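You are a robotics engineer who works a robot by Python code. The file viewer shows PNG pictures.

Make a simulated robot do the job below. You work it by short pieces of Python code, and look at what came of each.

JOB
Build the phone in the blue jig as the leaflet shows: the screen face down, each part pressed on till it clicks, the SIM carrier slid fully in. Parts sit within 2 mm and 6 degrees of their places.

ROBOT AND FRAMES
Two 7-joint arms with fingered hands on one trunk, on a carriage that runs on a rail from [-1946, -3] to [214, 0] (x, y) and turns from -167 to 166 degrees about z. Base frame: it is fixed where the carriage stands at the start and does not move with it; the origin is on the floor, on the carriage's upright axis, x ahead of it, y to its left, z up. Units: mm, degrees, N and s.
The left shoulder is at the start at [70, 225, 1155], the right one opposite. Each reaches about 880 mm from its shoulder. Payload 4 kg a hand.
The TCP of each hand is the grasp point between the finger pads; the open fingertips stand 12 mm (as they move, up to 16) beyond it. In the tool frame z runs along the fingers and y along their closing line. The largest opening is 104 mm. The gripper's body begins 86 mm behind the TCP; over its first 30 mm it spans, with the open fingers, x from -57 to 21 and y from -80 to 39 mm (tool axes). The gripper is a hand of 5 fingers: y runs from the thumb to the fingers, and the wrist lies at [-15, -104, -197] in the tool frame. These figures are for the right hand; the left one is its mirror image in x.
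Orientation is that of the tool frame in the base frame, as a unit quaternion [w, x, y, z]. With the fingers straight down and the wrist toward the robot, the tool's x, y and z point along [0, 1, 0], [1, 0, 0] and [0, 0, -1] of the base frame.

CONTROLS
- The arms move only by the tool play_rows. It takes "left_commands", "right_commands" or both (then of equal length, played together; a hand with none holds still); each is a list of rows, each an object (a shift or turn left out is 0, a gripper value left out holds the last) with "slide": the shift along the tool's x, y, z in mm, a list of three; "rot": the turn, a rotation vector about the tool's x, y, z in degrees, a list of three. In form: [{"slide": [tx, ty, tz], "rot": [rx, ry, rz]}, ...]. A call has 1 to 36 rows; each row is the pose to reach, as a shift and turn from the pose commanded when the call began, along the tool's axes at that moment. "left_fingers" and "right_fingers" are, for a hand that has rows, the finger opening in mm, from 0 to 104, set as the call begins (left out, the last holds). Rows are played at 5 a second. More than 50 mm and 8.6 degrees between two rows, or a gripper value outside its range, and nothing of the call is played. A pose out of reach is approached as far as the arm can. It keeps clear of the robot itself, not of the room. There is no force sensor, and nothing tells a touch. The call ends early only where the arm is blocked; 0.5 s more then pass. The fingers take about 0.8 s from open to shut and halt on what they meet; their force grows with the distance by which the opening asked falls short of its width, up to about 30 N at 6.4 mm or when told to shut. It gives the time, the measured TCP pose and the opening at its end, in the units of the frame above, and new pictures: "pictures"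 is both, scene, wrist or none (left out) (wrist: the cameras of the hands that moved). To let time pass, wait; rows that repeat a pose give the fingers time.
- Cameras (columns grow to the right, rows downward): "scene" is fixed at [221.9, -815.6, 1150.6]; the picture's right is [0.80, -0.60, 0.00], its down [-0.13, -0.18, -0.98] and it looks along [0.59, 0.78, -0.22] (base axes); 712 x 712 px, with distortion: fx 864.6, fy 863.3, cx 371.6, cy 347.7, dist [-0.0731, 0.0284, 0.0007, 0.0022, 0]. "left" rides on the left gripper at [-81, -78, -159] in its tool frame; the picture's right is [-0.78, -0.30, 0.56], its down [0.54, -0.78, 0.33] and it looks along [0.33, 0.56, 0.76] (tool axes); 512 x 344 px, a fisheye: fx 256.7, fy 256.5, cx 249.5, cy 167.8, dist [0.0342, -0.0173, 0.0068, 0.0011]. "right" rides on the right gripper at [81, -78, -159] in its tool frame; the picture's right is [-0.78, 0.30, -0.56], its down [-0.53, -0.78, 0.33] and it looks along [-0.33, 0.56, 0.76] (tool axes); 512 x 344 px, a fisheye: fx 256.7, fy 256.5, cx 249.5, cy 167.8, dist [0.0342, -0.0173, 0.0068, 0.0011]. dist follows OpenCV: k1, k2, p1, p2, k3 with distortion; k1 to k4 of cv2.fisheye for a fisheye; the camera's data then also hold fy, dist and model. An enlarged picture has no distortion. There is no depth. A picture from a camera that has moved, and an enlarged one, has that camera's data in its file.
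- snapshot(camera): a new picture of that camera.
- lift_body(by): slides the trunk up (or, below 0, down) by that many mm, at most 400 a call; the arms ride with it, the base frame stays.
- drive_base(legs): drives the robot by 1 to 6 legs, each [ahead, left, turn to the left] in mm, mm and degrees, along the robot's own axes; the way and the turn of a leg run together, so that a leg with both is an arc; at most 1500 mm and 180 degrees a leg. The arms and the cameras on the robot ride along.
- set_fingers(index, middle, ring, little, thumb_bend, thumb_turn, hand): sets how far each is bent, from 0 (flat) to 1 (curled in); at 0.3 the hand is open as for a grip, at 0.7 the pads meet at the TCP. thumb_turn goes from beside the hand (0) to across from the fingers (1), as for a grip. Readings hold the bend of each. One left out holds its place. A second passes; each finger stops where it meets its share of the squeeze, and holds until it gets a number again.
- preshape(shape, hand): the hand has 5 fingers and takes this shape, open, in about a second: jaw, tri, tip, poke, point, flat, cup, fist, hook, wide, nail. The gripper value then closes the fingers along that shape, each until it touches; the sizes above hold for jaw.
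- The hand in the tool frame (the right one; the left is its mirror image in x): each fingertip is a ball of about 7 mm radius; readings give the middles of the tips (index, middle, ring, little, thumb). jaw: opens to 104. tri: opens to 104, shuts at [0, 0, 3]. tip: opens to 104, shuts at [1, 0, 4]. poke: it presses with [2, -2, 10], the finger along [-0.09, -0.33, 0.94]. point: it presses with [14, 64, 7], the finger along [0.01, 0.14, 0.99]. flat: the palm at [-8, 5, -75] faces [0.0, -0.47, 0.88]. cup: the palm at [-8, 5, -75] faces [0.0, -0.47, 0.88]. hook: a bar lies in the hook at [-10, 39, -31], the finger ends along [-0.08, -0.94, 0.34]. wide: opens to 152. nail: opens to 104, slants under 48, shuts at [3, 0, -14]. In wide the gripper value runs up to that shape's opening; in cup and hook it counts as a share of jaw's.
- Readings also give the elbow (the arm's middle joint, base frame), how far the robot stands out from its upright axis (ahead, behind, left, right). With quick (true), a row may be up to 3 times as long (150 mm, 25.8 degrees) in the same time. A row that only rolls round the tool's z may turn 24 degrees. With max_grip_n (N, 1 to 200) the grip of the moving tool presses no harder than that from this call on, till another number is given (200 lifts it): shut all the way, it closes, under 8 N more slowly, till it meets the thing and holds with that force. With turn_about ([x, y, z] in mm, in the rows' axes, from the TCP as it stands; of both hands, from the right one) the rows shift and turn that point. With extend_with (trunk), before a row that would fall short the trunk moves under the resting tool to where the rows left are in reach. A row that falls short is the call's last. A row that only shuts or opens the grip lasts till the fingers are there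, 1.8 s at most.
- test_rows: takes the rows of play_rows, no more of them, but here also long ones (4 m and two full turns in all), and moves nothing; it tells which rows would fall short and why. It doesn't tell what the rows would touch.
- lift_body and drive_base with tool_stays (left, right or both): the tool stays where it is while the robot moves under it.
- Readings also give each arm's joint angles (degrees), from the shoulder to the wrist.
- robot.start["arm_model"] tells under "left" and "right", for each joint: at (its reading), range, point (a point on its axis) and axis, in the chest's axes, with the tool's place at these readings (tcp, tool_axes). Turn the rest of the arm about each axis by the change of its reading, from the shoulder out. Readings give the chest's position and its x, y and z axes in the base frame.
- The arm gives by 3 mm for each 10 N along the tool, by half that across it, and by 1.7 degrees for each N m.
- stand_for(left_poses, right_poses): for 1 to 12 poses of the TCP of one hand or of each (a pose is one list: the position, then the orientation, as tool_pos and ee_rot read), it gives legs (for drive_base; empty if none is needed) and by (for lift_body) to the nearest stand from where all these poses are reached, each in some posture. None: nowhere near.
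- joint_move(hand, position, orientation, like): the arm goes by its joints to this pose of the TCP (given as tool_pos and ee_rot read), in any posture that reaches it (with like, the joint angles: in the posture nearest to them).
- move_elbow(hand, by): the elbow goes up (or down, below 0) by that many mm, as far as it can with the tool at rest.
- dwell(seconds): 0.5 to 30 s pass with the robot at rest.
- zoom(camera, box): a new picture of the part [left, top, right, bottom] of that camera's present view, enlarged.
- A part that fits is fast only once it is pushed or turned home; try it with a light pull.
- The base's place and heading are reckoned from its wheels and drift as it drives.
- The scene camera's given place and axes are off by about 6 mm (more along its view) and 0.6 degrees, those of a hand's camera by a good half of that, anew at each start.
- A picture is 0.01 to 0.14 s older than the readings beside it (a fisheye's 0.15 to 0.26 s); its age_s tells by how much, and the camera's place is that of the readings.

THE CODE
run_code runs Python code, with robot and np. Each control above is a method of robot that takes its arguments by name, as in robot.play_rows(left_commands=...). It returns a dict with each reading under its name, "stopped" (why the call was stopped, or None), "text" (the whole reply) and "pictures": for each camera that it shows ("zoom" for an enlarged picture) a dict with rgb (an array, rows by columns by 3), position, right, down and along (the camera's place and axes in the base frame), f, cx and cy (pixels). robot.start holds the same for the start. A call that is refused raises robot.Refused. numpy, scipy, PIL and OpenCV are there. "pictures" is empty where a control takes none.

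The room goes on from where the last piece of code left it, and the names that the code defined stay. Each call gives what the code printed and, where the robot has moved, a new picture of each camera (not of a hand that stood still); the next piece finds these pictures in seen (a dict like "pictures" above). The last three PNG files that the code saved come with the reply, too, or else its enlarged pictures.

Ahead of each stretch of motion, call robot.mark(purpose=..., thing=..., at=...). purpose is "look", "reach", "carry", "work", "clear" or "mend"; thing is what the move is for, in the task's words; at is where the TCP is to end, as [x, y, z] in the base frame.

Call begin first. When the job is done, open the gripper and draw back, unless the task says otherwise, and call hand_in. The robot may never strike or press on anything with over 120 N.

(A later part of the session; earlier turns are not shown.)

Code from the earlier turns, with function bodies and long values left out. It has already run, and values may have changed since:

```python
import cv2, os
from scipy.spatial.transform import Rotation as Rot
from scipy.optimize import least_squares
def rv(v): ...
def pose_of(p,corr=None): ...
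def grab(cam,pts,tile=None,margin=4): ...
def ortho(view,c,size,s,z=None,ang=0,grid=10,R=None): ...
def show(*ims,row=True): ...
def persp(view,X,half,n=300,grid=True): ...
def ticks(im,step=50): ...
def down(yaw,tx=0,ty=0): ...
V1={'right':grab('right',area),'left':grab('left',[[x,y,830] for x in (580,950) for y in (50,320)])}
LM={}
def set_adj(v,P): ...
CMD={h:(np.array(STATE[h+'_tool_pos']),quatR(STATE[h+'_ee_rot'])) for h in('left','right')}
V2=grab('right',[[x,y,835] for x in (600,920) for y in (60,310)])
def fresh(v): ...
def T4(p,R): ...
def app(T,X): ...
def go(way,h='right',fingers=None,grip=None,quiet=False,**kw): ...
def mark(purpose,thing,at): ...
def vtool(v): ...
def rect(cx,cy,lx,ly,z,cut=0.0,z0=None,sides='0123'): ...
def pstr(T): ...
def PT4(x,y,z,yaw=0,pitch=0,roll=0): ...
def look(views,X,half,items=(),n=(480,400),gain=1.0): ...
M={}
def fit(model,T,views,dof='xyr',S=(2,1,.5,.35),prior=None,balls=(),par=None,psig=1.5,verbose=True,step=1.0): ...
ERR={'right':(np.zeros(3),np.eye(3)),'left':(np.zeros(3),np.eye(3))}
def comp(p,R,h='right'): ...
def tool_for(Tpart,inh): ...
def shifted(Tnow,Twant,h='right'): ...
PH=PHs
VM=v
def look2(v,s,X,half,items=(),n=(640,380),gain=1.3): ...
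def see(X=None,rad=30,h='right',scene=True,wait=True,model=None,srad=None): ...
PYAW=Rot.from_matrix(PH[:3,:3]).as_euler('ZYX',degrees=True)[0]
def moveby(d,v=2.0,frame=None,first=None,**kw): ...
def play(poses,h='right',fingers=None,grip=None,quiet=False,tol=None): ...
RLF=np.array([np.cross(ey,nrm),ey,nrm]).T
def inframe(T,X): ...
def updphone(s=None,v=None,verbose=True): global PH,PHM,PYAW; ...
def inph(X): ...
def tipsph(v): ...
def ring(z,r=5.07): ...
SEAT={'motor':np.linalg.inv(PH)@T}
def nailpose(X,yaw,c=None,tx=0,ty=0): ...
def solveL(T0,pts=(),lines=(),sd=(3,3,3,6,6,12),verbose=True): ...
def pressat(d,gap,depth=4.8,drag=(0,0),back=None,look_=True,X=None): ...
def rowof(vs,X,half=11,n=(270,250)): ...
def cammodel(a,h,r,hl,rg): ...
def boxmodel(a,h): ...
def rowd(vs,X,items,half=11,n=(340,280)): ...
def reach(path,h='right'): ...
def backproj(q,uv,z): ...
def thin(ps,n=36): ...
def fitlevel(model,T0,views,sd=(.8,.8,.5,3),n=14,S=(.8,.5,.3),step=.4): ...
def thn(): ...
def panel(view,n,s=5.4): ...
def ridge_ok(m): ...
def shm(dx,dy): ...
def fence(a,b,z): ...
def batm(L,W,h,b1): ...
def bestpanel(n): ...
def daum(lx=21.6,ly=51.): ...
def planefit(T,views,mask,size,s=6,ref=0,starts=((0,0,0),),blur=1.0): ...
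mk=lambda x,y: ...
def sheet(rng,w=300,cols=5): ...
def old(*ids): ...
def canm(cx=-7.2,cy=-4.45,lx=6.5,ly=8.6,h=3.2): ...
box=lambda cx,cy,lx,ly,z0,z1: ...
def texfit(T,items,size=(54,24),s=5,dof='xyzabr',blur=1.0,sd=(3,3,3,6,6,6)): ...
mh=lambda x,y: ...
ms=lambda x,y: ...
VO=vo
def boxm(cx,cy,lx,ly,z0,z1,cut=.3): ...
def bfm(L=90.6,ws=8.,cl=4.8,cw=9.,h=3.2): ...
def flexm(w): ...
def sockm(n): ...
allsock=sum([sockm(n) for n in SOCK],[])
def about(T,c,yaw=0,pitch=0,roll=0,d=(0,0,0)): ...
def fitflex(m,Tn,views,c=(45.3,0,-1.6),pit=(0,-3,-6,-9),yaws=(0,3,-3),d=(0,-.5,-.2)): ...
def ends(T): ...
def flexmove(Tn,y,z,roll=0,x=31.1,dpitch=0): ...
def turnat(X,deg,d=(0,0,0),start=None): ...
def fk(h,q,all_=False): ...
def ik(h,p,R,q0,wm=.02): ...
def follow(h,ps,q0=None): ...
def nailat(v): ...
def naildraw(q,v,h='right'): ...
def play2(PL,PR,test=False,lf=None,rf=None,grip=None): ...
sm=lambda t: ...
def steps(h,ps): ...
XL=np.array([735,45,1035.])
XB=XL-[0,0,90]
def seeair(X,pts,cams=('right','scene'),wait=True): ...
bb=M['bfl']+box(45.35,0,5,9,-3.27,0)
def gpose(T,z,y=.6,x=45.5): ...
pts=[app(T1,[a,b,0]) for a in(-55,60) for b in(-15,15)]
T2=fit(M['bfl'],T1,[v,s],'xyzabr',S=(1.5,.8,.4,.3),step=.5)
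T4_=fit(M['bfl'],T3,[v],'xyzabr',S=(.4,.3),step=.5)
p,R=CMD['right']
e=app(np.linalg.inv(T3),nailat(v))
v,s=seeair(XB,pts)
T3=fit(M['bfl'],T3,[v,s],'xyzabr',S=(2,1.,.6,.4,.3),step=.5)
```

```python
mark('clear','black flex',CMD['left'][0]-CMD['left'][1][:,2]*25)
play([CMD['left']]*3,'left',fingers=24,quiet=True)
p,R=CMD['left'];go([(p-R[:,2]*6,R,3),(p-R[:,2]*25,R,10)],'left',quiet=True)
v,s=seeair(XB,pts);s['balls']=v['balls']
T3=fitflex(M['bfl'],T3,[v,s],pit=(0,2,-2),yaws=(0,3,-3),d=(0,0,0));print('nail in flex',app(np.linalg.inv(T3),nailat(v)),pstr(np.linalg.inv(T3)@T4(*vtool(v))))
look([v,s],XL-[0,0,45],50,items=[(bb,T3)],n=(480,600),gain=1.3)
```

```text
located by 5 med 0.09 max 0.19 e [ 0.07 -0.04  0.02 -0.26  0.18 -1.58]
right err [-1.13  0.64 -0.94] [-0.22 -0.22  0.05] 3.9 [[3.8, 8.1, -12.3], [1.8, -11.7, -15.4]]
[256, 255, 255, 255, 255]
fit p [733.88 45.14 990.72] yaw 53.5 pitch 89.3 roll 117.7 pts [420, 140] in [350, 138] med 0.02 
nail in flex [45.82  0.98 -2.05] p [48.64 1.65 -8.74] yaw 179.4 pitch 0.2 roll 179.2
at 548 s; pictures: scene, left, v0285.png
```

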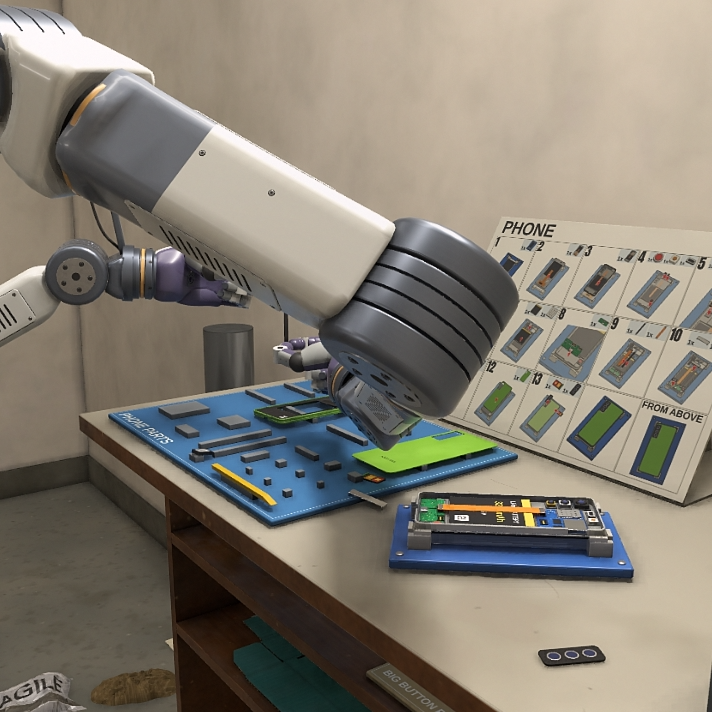

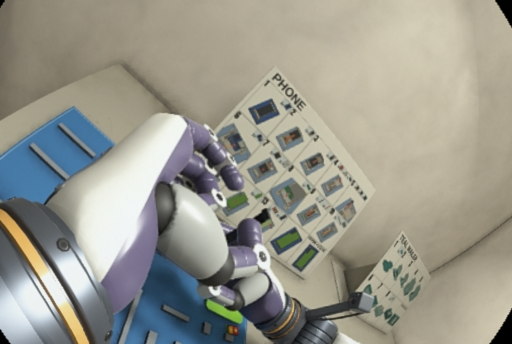

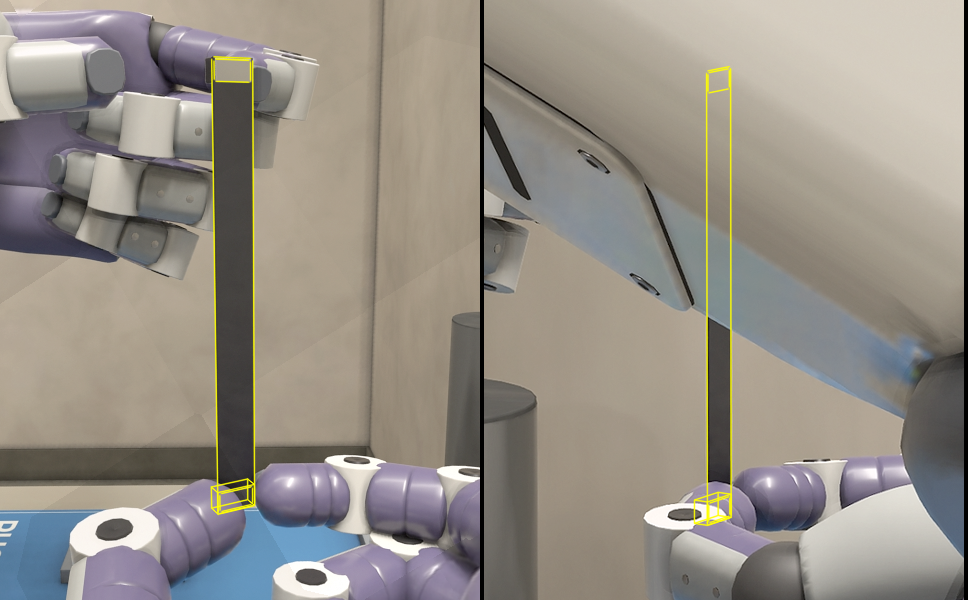

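```python
INH=np.linalg.inv(T4(*vtool(v)))@T3
Tw=about(PH@PT4(-14.2,-14.9,12.5),(45.3,0,0),0,5.0)
pt,Rt=tool_for(Tw,INH);ERR['right']=(np.array([-1.2,.2,-.8]),np.eye(3));pt,Rt=comp(pt,Rt)
pr,Rr=CMD['right'];pl,Rl=CMD['left'];n=23
dR=Rot.from_matrix(Rt@Rr.T).as_rotvec();RLp=down(20,0,0)@rv([0,-45,0]);dL=Rot.from_matrix(RLp@Rl.T).as_rotvec();plp=np.array([560,440,1110.])
PL=[];PR=[]
for i in range(1,n+1):
    t=i/n;a=sm((t-.05)/.85);e=pt+[0,0,5]
    PR.append((np.r_[pr[:2]+(e-pr)[:2]*sm(t/.93),pr[2]+(e[2]-pr[2])*sm((t-.35)/.65)],Rot.from_rotvec(dR*a).as_matrix()@Rr))
    u=sm(t);PL.append((pl+(plp-pl)*u,Rot.from_rotvec(dL*u).as_matrix()@Rl))
PR+=[(pt+[0,0,2],Rt),(pt,Rt)];PL+=[PL[-1]]*2
print(steps('left',PL),steps('right',PR))
print('right low',[round(min((p+R@c)[2] for c in([-58,10,-25],[-58,-40,-120],[-60,-104,-197]))) for p,R in PR][::2])
mark('carry','black flex',pt-[0,0,5])
play2(PL,PR)
v,s=see(Tw[:3,3],44,srad=48)
Tn=T4(*vtool(v))@INH
Tn1=fitflex(M['bfl'],Tn,[v,s],pit=(0,-2,-4,-6),yaws=(0,2,-2),d=(0,0,0))
for T in(Tn,Tn1): print(pstr(np.linalg.inv(PH)@T),ends(T))
look2(v,s,Tn[:3,3],56,items=[(M['bfl'],Tn1),(allsock,PH)],n=(680,500),gain=1.4)
```

```text
(np.float64(27.410460750609037), np.float64(2.6840474461564416)) (np.float64(28.02419452738502), np.float64(6.722195623042933))
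right low [881, 886, 889, 896, 905, 910, 910, 907, 900, 891, 882, 878, 873]
t 553.7 left at [ 560.1  440.1 1110.9] err [0.1 0.1 0.9] rot err [-0.09 -0.05 -0.06] w 23.8 tips [-1.5, 19.1, -14.1] [-2.6, -20.4, -14.9]
t 553.7 right at [ 769.8 -336.4  851.8] err [ 1.14  1.02 -0.77] rot err [ 0.05 -0.4   0.13] w 3.1 tips [4.2, 6.8, -13.5] [2.8, -12.4, -13.8]
edges 764 in 501 marks 25 e [ 0.05 -0.03  0.02 -0.6  -0.7  -0.49]
tool [ 768.46 -338.04  851.04] err [-0.2  -0.62 -1.53] rot [ 0.04 -0.3   0.07] w 3.1 [[4.2, 6.8, -13.5], [2.8, -12.4, -13.8]]
[326, 326, 326, 326, 326]
fit p [730.69 -307.62 861.31] yaw -42.5 pitch 1.4 roll 5.9 pts [398, 401] in [310, 351] med 0.05 
p [-12.78 -14.95 15.55] yaw 0.1 pitch 4.8 roll 0.2 [[ 32.37 -14.88  11.75]
 [-57.92 -15.02  19.34]]
p [-13.46 -15.78 13.04] yaw -0.6 pitch 1.4 roll 5.9 [[ 31.82 -16.27  11.96]
 [-58.75 -15.3   14.11]]
at 554 s; pictures: scene, right, left, v0286.png
```

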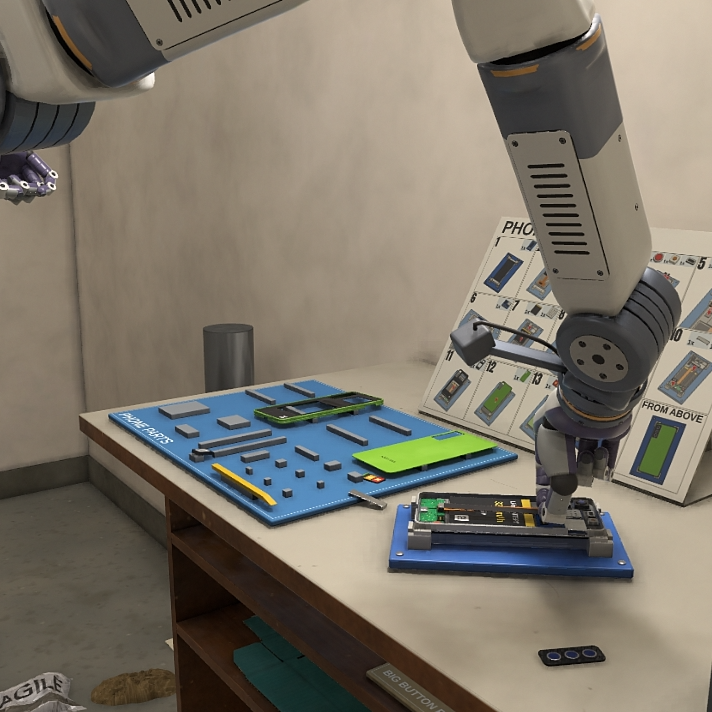

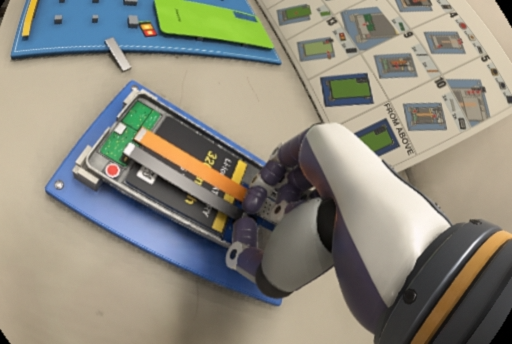

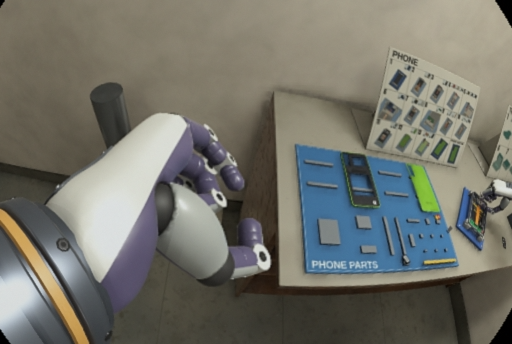

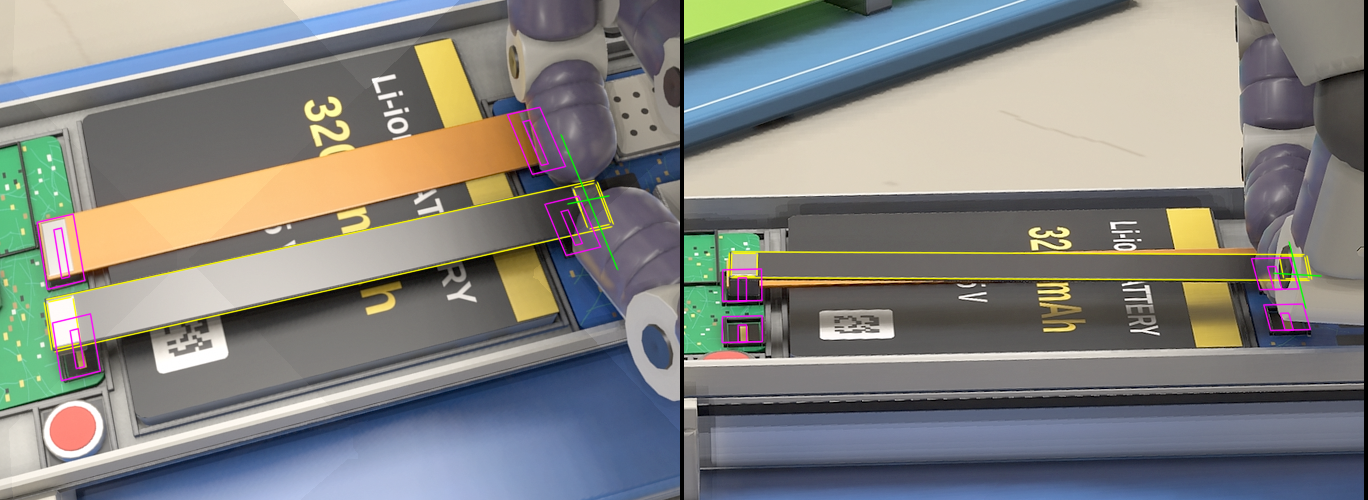

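```python
def flexto(Tn,M_,D_y,pitch,roll):
    yaw=np.degrees(np.arctan2(M_[1]-D_y,90.6));return shifted(Tn,PH@PT4(*M_,yaw,pitch,roll)@PT4(-45.3,0,0))
INH=np.linalg.inv(T4(*vtool(v)))@Tn1
go([flexto(Tn1,(31.2,-15.6,10.6),-15.2,1.,3.5)+(1.8,),flexto(Tn1,(31.2,-15.7,8.4),-15.2,.8,3.5)+(1.6,)],quiet=True)
v,s=see(Tw[:3,3],44,srad=48);updphone(s)
Tn=T4(*vtool(v))@INH
Tn1=fitflex(M['bfl'],Tn,[v,s],pit=(0,-1.5,-3),yaws=(0,1,-1),d=(0,0,0))
To=fit(M['ofl'],PH@SEAT['ofl'],[v,s],'xyr',S=(.5,.3),step=.8,verbose=False);print('orange',ends(To))
for T in(Tn,Tn1): print(pstr(np.linalg.inv(PH)@T),ends(T))
look2(v,s,app(PH,[-59,-12,3]),14,items=[(M['bfl']+box(-45.35,0,5,9,-3.3,0),Tn1)],n=(680,440),gain=1.4)
look2(v,s,app(PH,[29,-12,5]),20,items=[(M['bfl']+box(45.35,0,5,9,-3.3,0),Tn1)],n=(680,440),gain=1.4)
```

```text
edges 758 in 498 marks 21 e [-0.05 -0.    0.02  0.25 -0.21 -1.11]
tool [ 768.1  -336.79  848.71] err [-0.3   0.06 -0.18] rot [0.18 0.01 0.21] w 2.4 [[3.2, 6.9, -12.8], [3.1, -12.6, -14.9]]
phone moved p [0.03 -0.02 0.00] yaw 0.0 pitch 0.0 roll 0.0 | from first p [0.28 -0.28 0.00] yaw 0.1 pitch 0.0 roll 0.0
[305, 305, 304, 304, 304]
fit p [730.90 -306.36 857.92] yaw -42.2 pitch 0.4 roll -2.4 pts [406, 400] in [233, 352] med 0.04 
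orange [[ 31.17   4.11   4.92]
 [-59.43   3.97   4.92]]
p [-14.61 -15.03 10.63] yaw -0.2 pitch 1.1 roll 3.4 [[ 30.68 -15.18   9.74]
 [-59.9  -14.87  11.51]]
p [-14.17 -14.68 9.65] yaw -0.3 pitch 0.4 roll -2.4 [[ 31.13 -14.91   9.32]
 [-59.47 -14.46   9.98]]
at 556 s; pictures: scene, v0287.png, v0288.png
```

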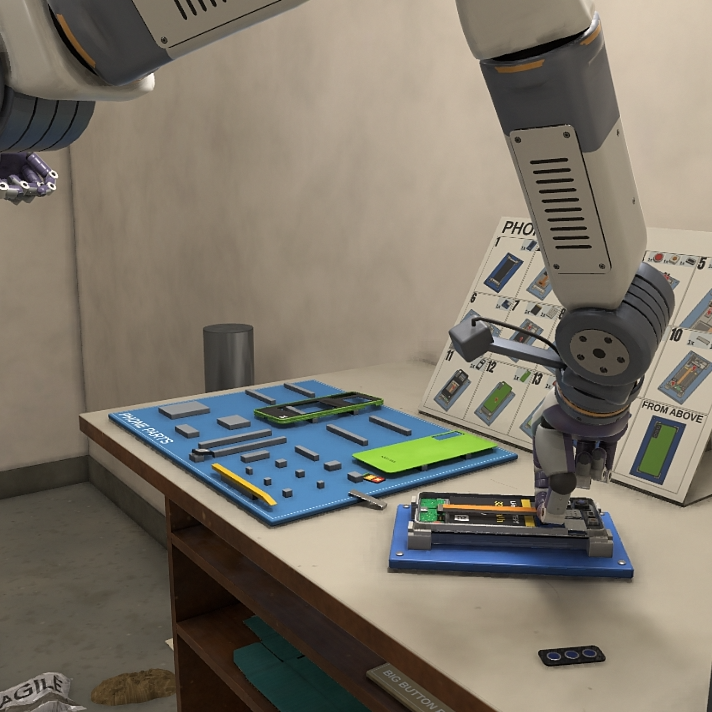

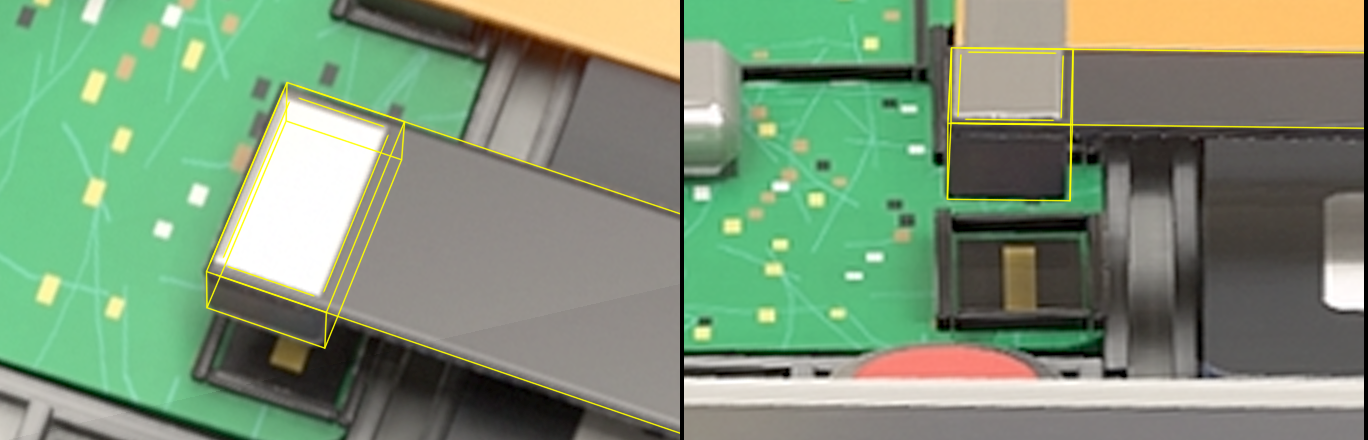

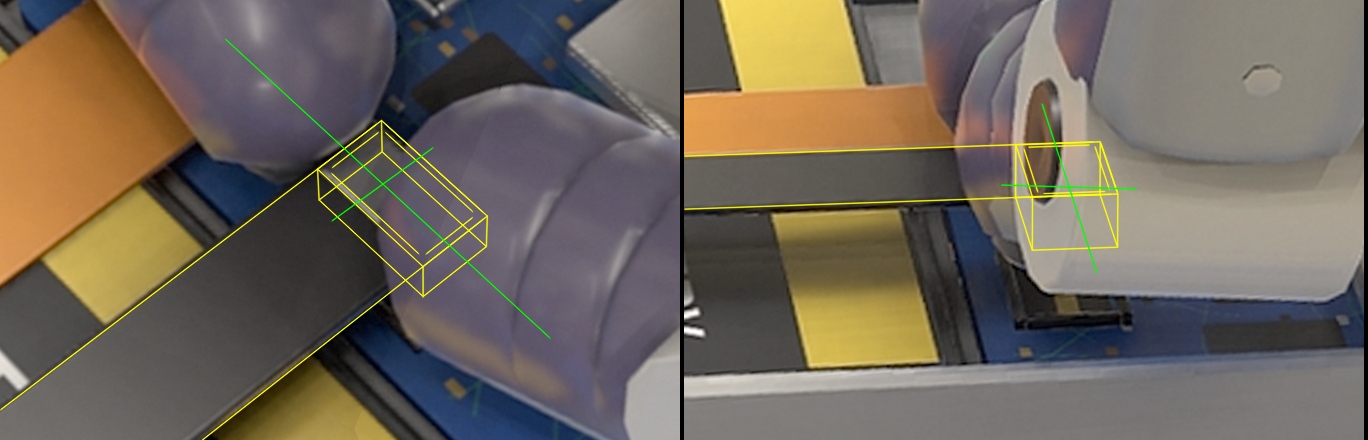

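```python
INH=np.linalg.inv(T4(*vtool(v)))@Tn1
go([flexto(Tn1,(31.25,-15.6,8.6),-15.05,-.4,-1.5)+(1.2,),flexto(Tn1,(31.25,-15.6,7.7),-15.05,-1.2,-1.5)+(1.2,)],quiet=True)
v,s=see(Tw[:3,3],44,srad=48)
Tn=T4(*vtool(v))@INH
Tn1=fitflex(M['bfl'],Tn,[v,s],pit=(0,-.7,.7),yaws=(0,1,-1),d=(0,0,0))
for T in(Tn,Tn1): print(pstr(np.linalg.inv(PH)@T),ends(T))
look2(v,s,app(PH,[-59,-12,3]),14,items=[(M['bfl']+box(-45.35,0,5,9,-3.3,0),Tn1)],n=(680,440),gain=1.4)
```

```text
edges 737 in 498 marks 21 e [ 0.   -0.02  0.1  -0.01 -0.84 -0.89]
tool [ 768.05 -337.63  846.8 ] err [-0.26 -0.12 -0.6 ] rot [-0.09 -0.12 -0.06] w 2.4 [[3.2, 6.9, -12.8], [3.1, -12.6, -14.9]]
[303, 303, 303, 303, 302]
fit p [730.57 -306.60 854.58] yaw -42.4 pitch -1.3 roll -1.2 pts [420, 400] in [244, 328] med 0.05 
p [-13.94 -15.18 6.12] yaw -0.6 pitch -1.5 roll -1.6 [[ 31.34 -15.67   7.29]
 [-59.22 -14.69   4.96]]
p [-14.26 -15.09 6.31] yaw -0.5 pitch -1.3 roll -1.2 [[ 31.02 -15.51   7.35]
 [-59.55 -14.67   5.27]]
at 557 s; pictures: scene, v0289.png
```

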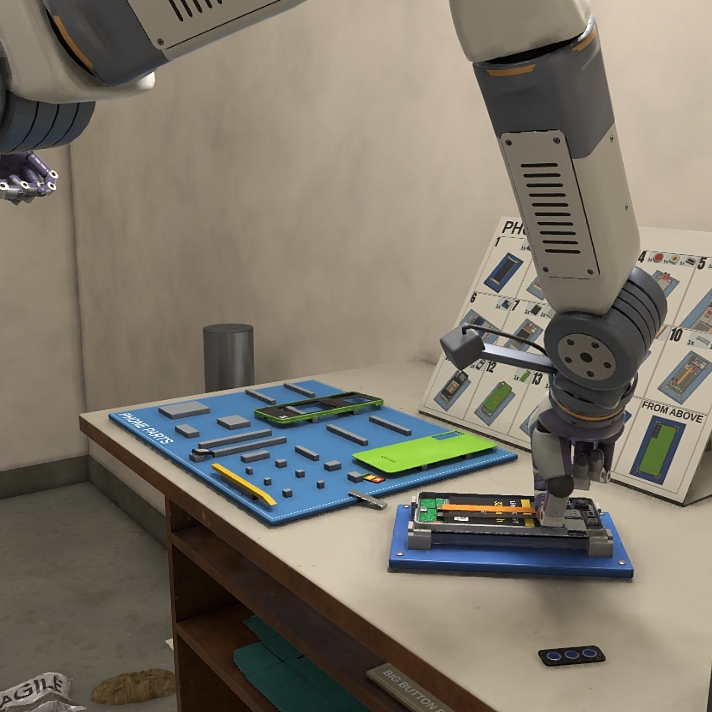

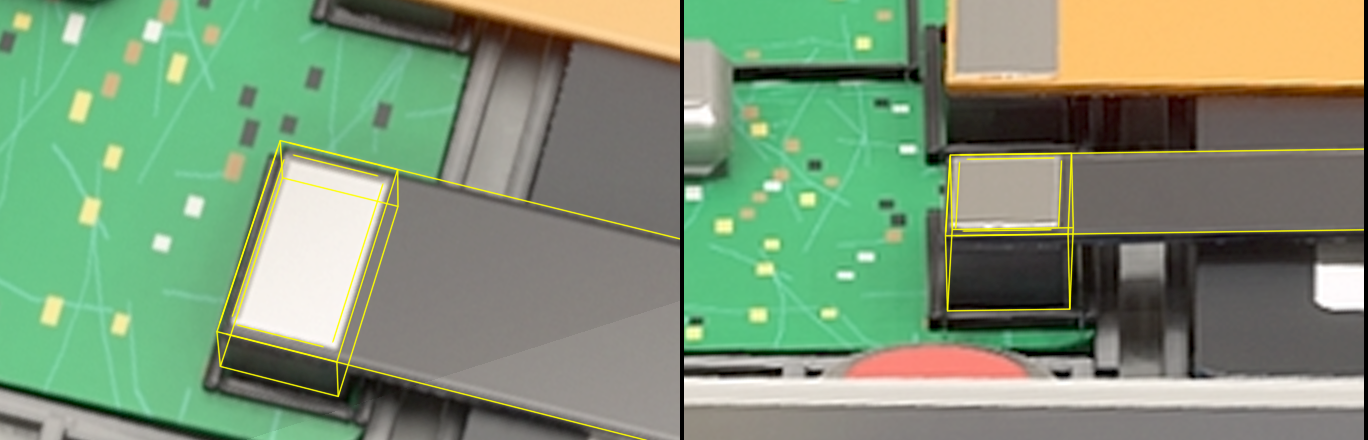

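```python
moveby([0,0,.6],1.)
play([CMD['right']]*3,fingers=10,quiet=True)
Xp=app(PH,[-14.2,-15.2,9.5]);pp,Rp_=nailpose(Xp,PYAW+90,thn(),tx=-2.5,ty=0)
mark('work','black flex',pp-[0,0,4])
p,R=CMD['right'];ERR['right']=(np.array([0,-.4,-.9]),np.eye(3))
go([(p+[0,0,3],R,2),(p+[0,0,6]-PH[:3,0]*3,R,4),comp(pp+[0,0,3]+PH[:3,0]*5,Rp_)+(14,),comp(pp,Rp_)+(3,)],quiet=True)
v,s=see(Tw[:3,3],44,srad=48);updphone(s)
Tn1=fitflex(M['bfl'],PH@PT4(-14.15,-15,6.1),[v,s],c=(0,0,0),pit=(0,),yaws=(0,1,-1),d=(0,0,0))
To=fit(M['ofl'],PH@SEAT['ofl'],[v,s],'xyzr',S=(.5,.3),step=.8,verbose=False);print('orange',ends(To))
pv,Rv=vtool(v);print(pstr(np.linalg.inv(PH)@Tn1),ends(Tn1),'thumb nail',inph(pv+Rv@thn()))
show(rowd([s],app(PH,[-59,-10,3]),[],half=12,n=(560,420)),rowd([s],app(PH,[31,-10,3]),[],half=12,n=(560,420)))
look2(v,s,Tn[:3,3],56,items=[(M['bfl'],Tn1)],n=(680,440),gain=1.3)
```

```text
edges 515 in 334 marks 27 e [ 0.01 -0.02  0.1  -0.02 -0.87 -0.57]
tool [ 739.3  -299.89  851.81] err [-0.43 -0.2  -0.63] rot [0.04 0.11 0.07] w 10.2 [[2.4, 13.4, -12.8], [2.0, -12.6, -14.7]]
phone moved p [-0.34 -0.02 0.00] yaw -0.1 pitch 0.0 roll 0.0 | from first p [-0.07 -0.30 0.00] yaw -0.0 pitch 0.0 roll 0.0
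[258, 257, 252]
fit p [730.06 -306.86 854.50] yaw -41.8 pitch 0.1 roll 0.6 pts [193, 457] in [144, 364] med 0.05 
orange [[ 31.19   4.16   4.9 ]
 [-59.41   3.92   4.9 ]]
p [-14.11 -15.61 6.24] yaw 0.2 pitch 0.1 roll 0.6 [[ 31.19 -15.48   6.18]
 [-59.41 -15.74   6.3 ]] thumb nail [-14.26 -15.33   9.78]
at 561 s; pictures: scene, right, v0290.png, v0291.png
```

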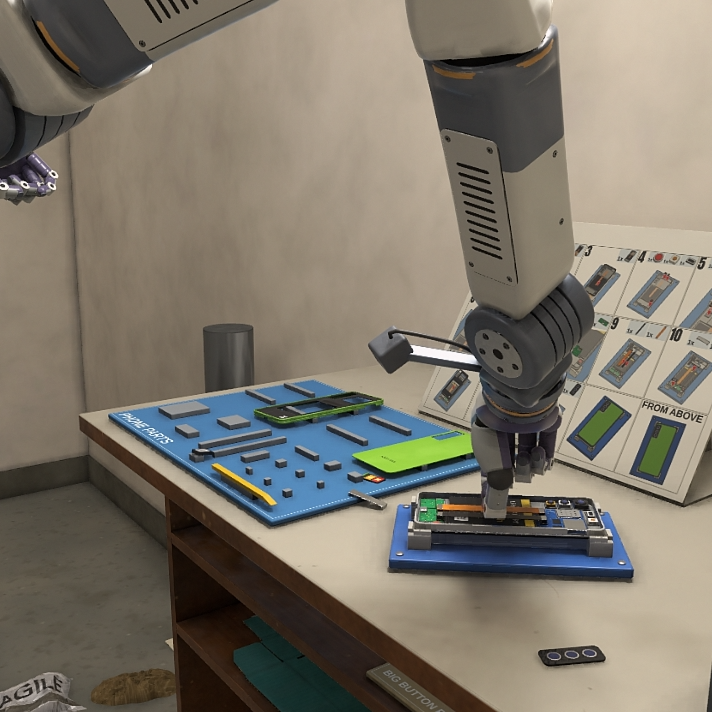

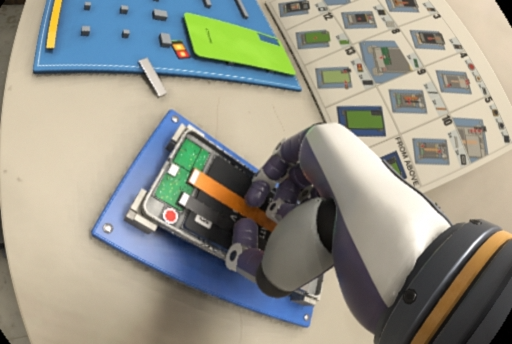

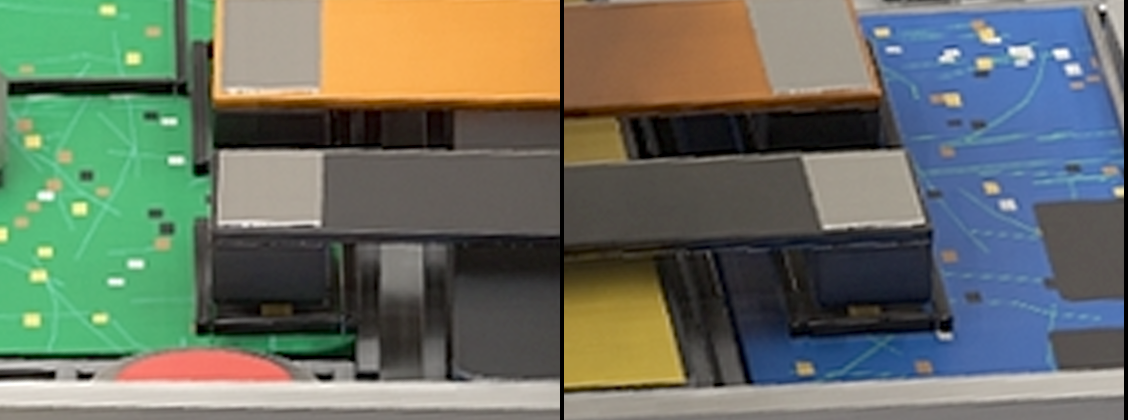

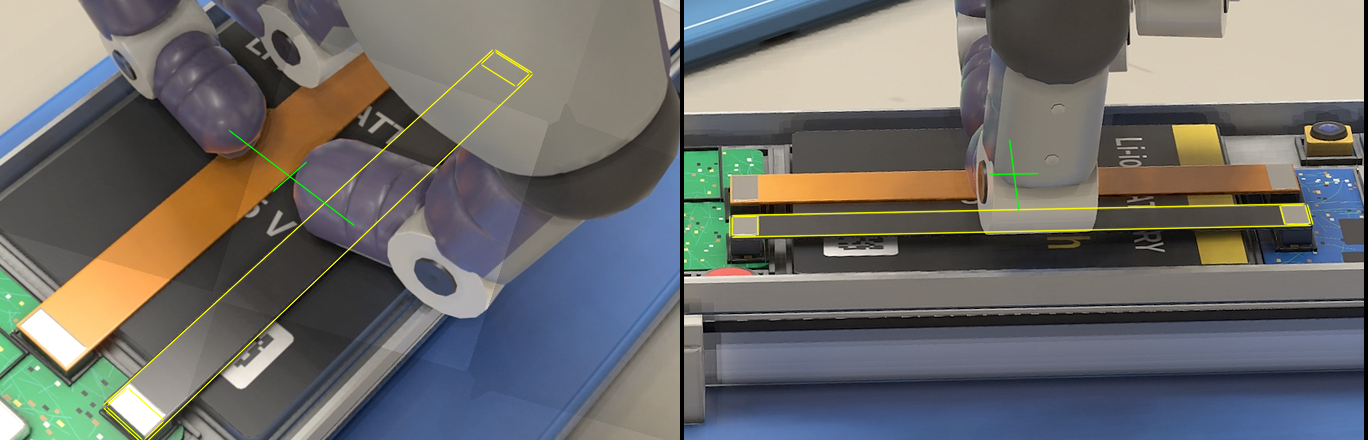

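```python
s0=s
p,R=CMD['right'];Xc=p+R@thn();R2=R@rv([1.3,0,0]);p2=Xc-R2@thn()
go([(p2+[0,0,-1.5],R2,2)],quiet=True)
vp,sp=pressat([0,0],2.4,depth=5.5,drag=(0,.5),back=8,X=Tw[:3,3])
v,s=see(Tw[:3,3],44,srad=48);updphone(s)
Tn1=fitflex(M['bfl'],PH@PT4(-14.1,-15.1,5.2),[v,s],c=(0,0,0),pit=(0,.6),yaws=(0,.6,-.6),d=(0,0,0))
print(pstr(np.linalg.inv(PH)@Tn1),ends(Tn1))
To=fit(M['ofl'],PH@SEAT['ofl'],[v,s],'xyzr',S=(.5,.3),step=.8,verbose=False);print('orange',ends(To))
show(rowof([s0,sp,s],app(PH,[-59,-10,3]),12,(420,320)),rowof([s0,sp,s],app(PH,[31,-10,3]),12,(420,320)),row=False)
```

```text
edges 451 in 276 marks 30 e [ 0.04  0.02  0.04 -0.75 -0.93 -0.78]
tool [ 739.67 -299.7   845.51] err [-0.29 -0.28  2.71] rot [ 0.05 -0.23  0.03] w 10.7 [[3.5, 12.1, -14.5], [3.2, -13.3, -15.4]]
edges 525 in 338 marks 27 e [ 0.01  0.05  0.01  0.15 -0.56 -0.96]
tool [ 739.77 -300.08  855.52] err [ 0.14 -0.29 -0.77] rot [ 0.05 -0.07  0.03] w 10.0 [[3.0, 11.7, -12.9], [3.2, -13.3, -15.4]]
phone moved p [-0.02 0.40 0.00] yaw -0.0 pitch 0.0 roll 0.0 | from first p [-0.08 0.11 0.00] yaw -0.0 pitch 0.0 roll 0.0
[276, 276, 276, 276, 276]
fit p [730.75 -306.42 853.19] yaw -41.0 pitch 0.4 roll 0.6 pts [224, 494] in [160, 381] med 0.05 
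p [-13.86 -15.23 4.92] yaw 1.0 pitch 0.4 roll 0.6 [[ 31.43 -14.47   4.6 ]
 [-59.16 -15.99   5.24]]
orange [[ 31.22   3.56   5.12]
 [-59.38   3.46   5.12]]
at 566 s; pictures: scene, right, v0292.png
```

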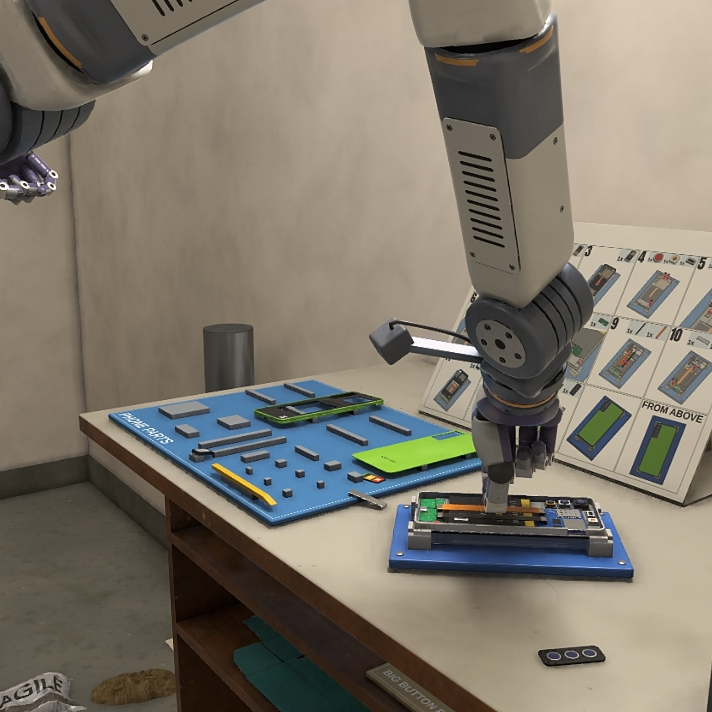

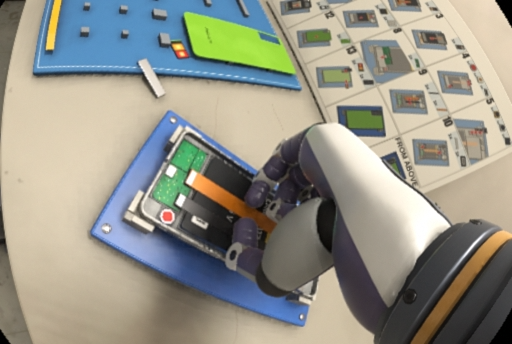

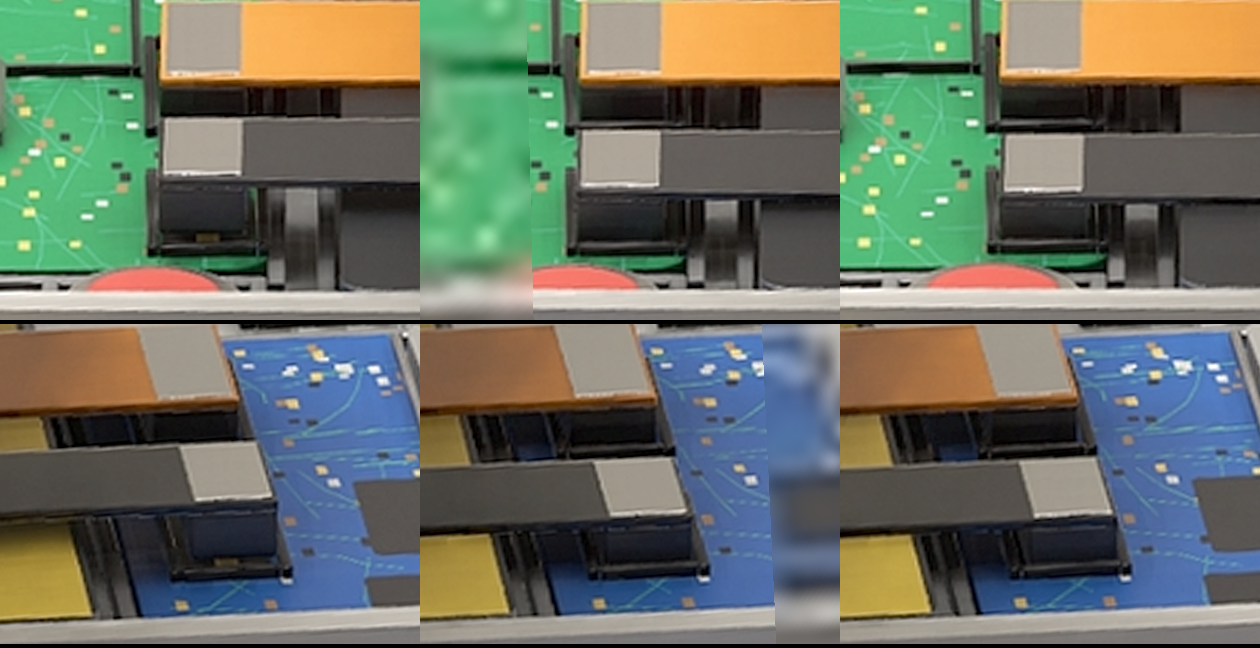

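```python
SEAT['bfl']=PT4(-14.1,-15.05,4.92)
Xk=np.array([705,-152,826.]);Xs=np.array([622,52,836.])
sk=fresh(grab('scene',[Xk+[a,b,c] for a in(-25,25) for b in(-30,30) for c in(-8,8)]+[Xs+[a,b,c] for a in(-20,20) for b in(-20,20) for c in(-8,8)]))
g=grab('right',[Xk+[a,b,0] for a in(-25,25) for b in(-30,30)]);vk=dict(v);vk['tiles']=v['tiles']+g['tiles'];set_adj(vk,pose_of(v['raw']))
look([vk,sk,VO],Xk,28,n=(480,420),gain=1.1)
look([sk,VM,V1['right'],V2],Xs,20,n=(380,380),gain=1.3)
def bigpanel(n,view,s=12):
    c=LM[n]['X']+RLF@np.array([-42,-36,0.]);return ortho(view,c,(70,70),s,R=RLF,grid=0)
c=LM['L10']['X']+RLF@np.array([-36,-36,0.]);sl=fresh(grab('scene',[c+RLF@np.array([a,b,0]) for a in(-46,46) for b in(-42,42)]))
show(bigpanel('L10',sl))
```

```text
at 566 s; pictures: v0293.png, v0294.png, v0295.png
```

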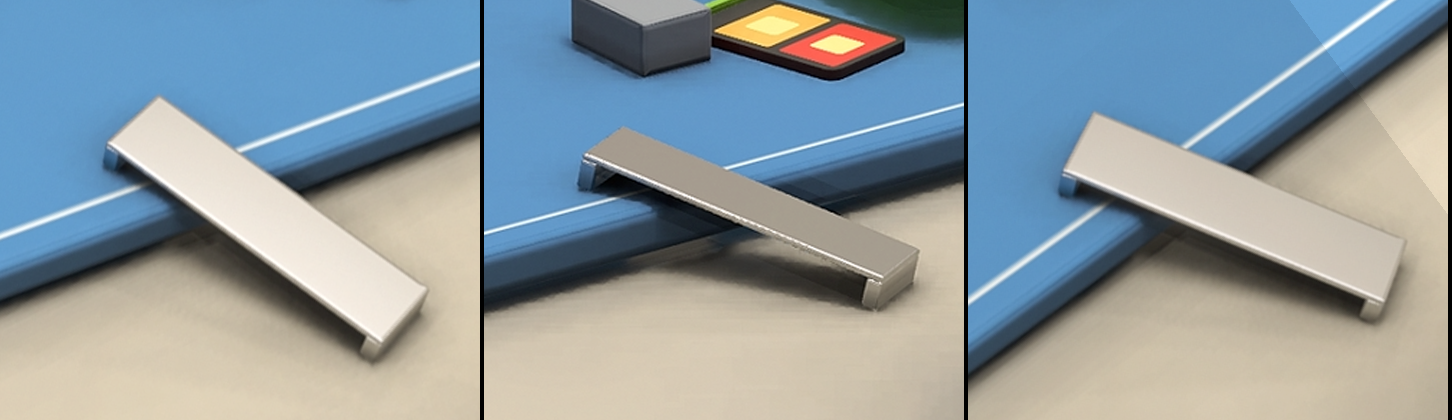

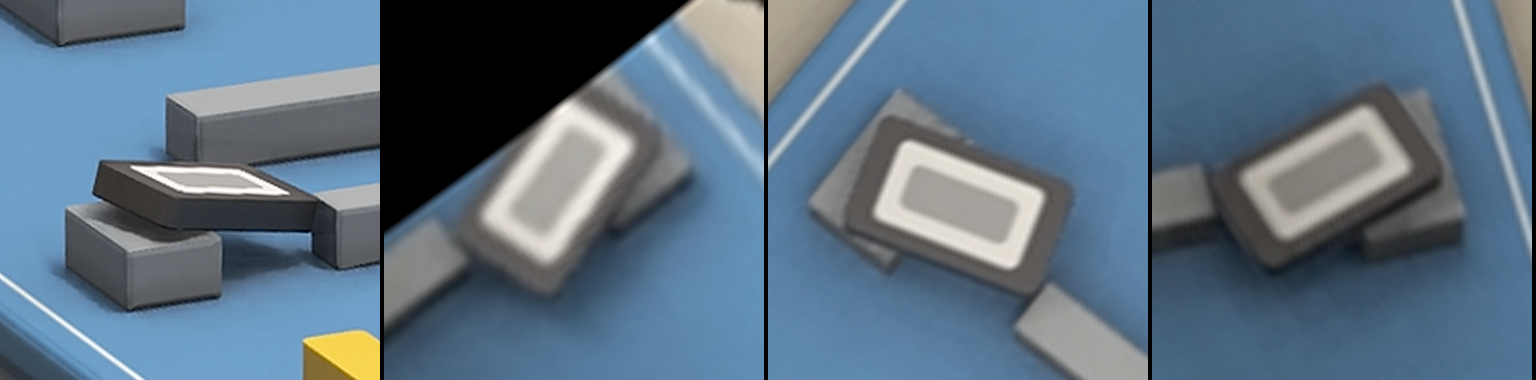

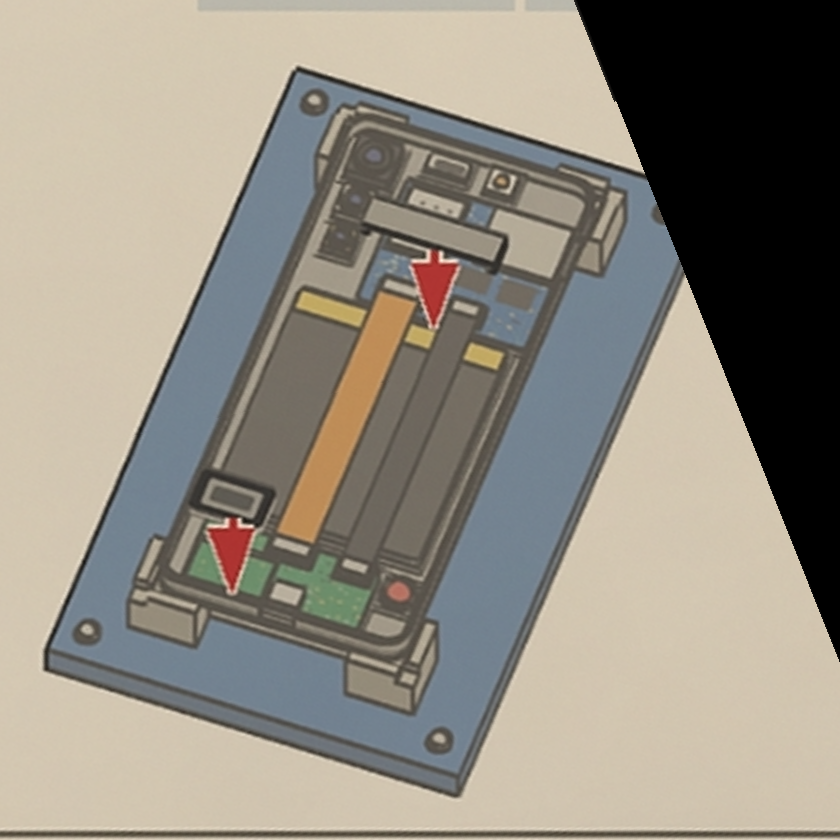

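```python
def tri(obs):
    A=np.zeros((3,3));b=np.zeros(3)
    for q,uv in obs:
        R,t=q['adj'];d=R@np.array([(uv[0]-q['cx'])/q['f'],(uv[1]-q['cy'])/q['f'],1]);d/=np.linalg.norm(d);P=np.eye(3)-np.outer(d,d);A+=P;b+=P@t
    return np.linalg.solve(A,b)
Q=[persp(w_,Xk,28,(480,420)) for w_ in(vk,sk,VO)]
C=[tri(zip(Q,uv)) for uv in([(108,145),(584-484,156),(1064-968,170)],[(160,97),(626-484,127),(1094-968,113)],[(427,291),(919-484,250),(1405-968,240)],[(380,341),(882-484,279),(1383-968,302)])]
C=np.array(C);print(C,[np.linalg.norm(C[i]-C[(i+1)%4]).round(1) for i in range(4)])
ey=(C[0]+C[1]-C[2]-C[3]);ey/=np.linalg.norm(ey);ex=(C[1]+C[2]-C[0]-C[3]);ex-=ey*(ex@ey);ex/=np.linalg.norm(ex)
Tk=T4(C.mean(0),np.c_[ex,ey,np.cross(ex,ey)]);print(pstr(Tk))
def brm(w=10,L=42): return rect(0,0,w,L,0,cut=.6)
Tk,pk=fit(brm,Tk,[vk,sk,VO],'xyzabr',par=[10,42],S=(.6,.4,.3),step=.5)
def brbox(w,L,h=4.,t=1.4): return box(0,0,w,L,-.6,0)+box(0,L/2-t/2,w,t,-h,0)+box(0,-L/2+t/2,w,t,-h,0)
for e in(1,-1): show(rowd([vk,sk,VO],app(Tk,[0,e*17,-1]),[(brbox(*pk),Tk)],half=10,n=(480,380)))
Q=[persp(w_,Xs,20,(380,380)) for w_ in(sk,V1['right'],V2)]
```

```text
[[ 693.84 -139.86  831.35]
 [ 702.4  -135.85  831.74]
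 [ 719.87 -170.11  823.2 ]
 [ 711.41 -174.27  823.06]] [np.float64(9.5), np.float64(39.4), np.float64(9.4), np.float64(39.5)]
p [706.88 -155.02 827.34] yaw 26.6 pitch -1.8 roll 12.3
fit p [706.89 -155.26 827.25] yaw 25.4 pitch -6.2 roll 12.3 pts [173, 187, 172] in [78, 168, 144] med 0.03 [ 9.3  40.81]
at 566 s; pictures: v0296.png, v0297.png
```

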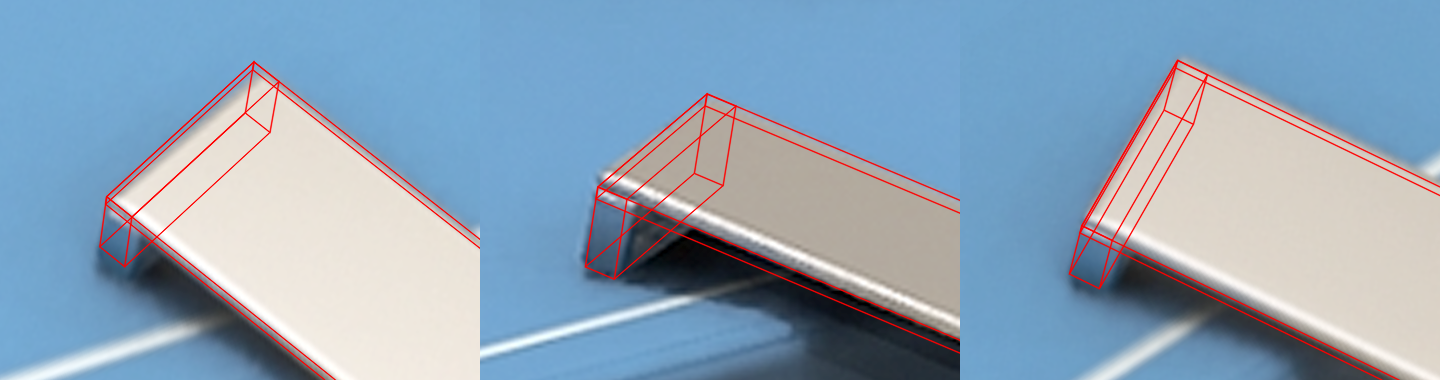

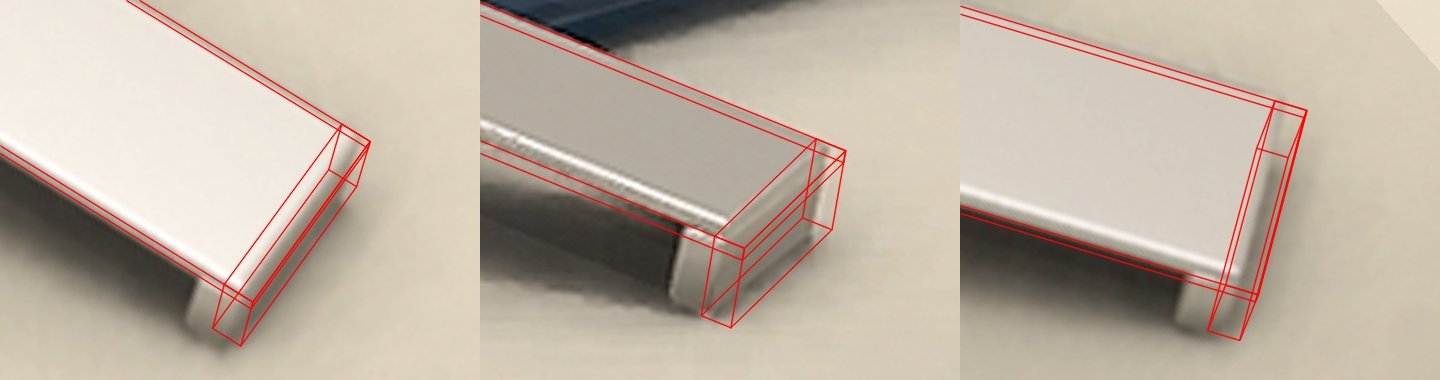

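```python
Tk=PT4(706.85,-154.95,827.35,26.4,0,12.2)
M['brk']=rect(0,0,9.8,39.8,0,cut=.6)
im=bigpanel('L10',sl,12)
P3=np.array([(69.12,25.92,6.06),(54.13,26.04,5.5),(41.57,25.89,5.2),(74.6,-9.98,2.9),(75.1,5.8,2.7),(-61.88,-28.88,2.57),(31.2,4,4.92),(31.2,-15.05,4.92),(-59.4,4,4.92),(-59.4,-15.05,4.92),(-74,.05,4.5)])
U=np.array([(374,156),(355,200),(340,238),(501,182),(448,162),(398,592),(400,287),(465,307),(292,548),(354,567),(286,592)],float)
def lcam(x,P):
    az,el,d,sc_,u0,v0=x;a=np.array([np.cos(az)*np.cos(el),np.sin(az)*np.cos(el),-np.sin(el)]);r=np.cross(a,[0,0,1]);r/=np.linalg.norm(r);dn=np.cross(a,r)
    P=np.asarray(P,float)-[0,0,0];k=sc_/(1+d*(P@a));return np.stack([u0+k*(P@r),v0+k*(P@dn)],-1)
r=least_squares(lambda x:(lcam(x,P3)-U).ravel(),[.3,1.,0,3.6,360,420]);print(r.x,r.fun.round(1))
big=cv2.resize(im[150:400,290:560],None,fx=4,fy=4,interpolation=cv2.INTER_CUBIC);big2=cv2.resize(im[440:690,140:410],None,fx=2.6,fy=2.6,interpolation=cv2.INTER_CUBIC)
show(ticks(big));show(ticks(big2))
show(rowd([vk,sk,VO],Tk[:3,3],[(brbox(9.9,39.9,4.2,2),Tk)],half=24,n=(480,380)))
```

```text
[  0.35   1.02  -0.     3.56 376.32 391.03] [-0.7 -1.3 -0.3 -1.3 -0.  -2.5 -0.4  0.1  0.2  2.6 -0.1  0.1  0.8  1.5 -0.4  1.3 -0.8 -1.1  0.8 -0.5  0.8  1.2]
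at 566 s; pictures: v0298.png, v0299.png, v0300.png
```

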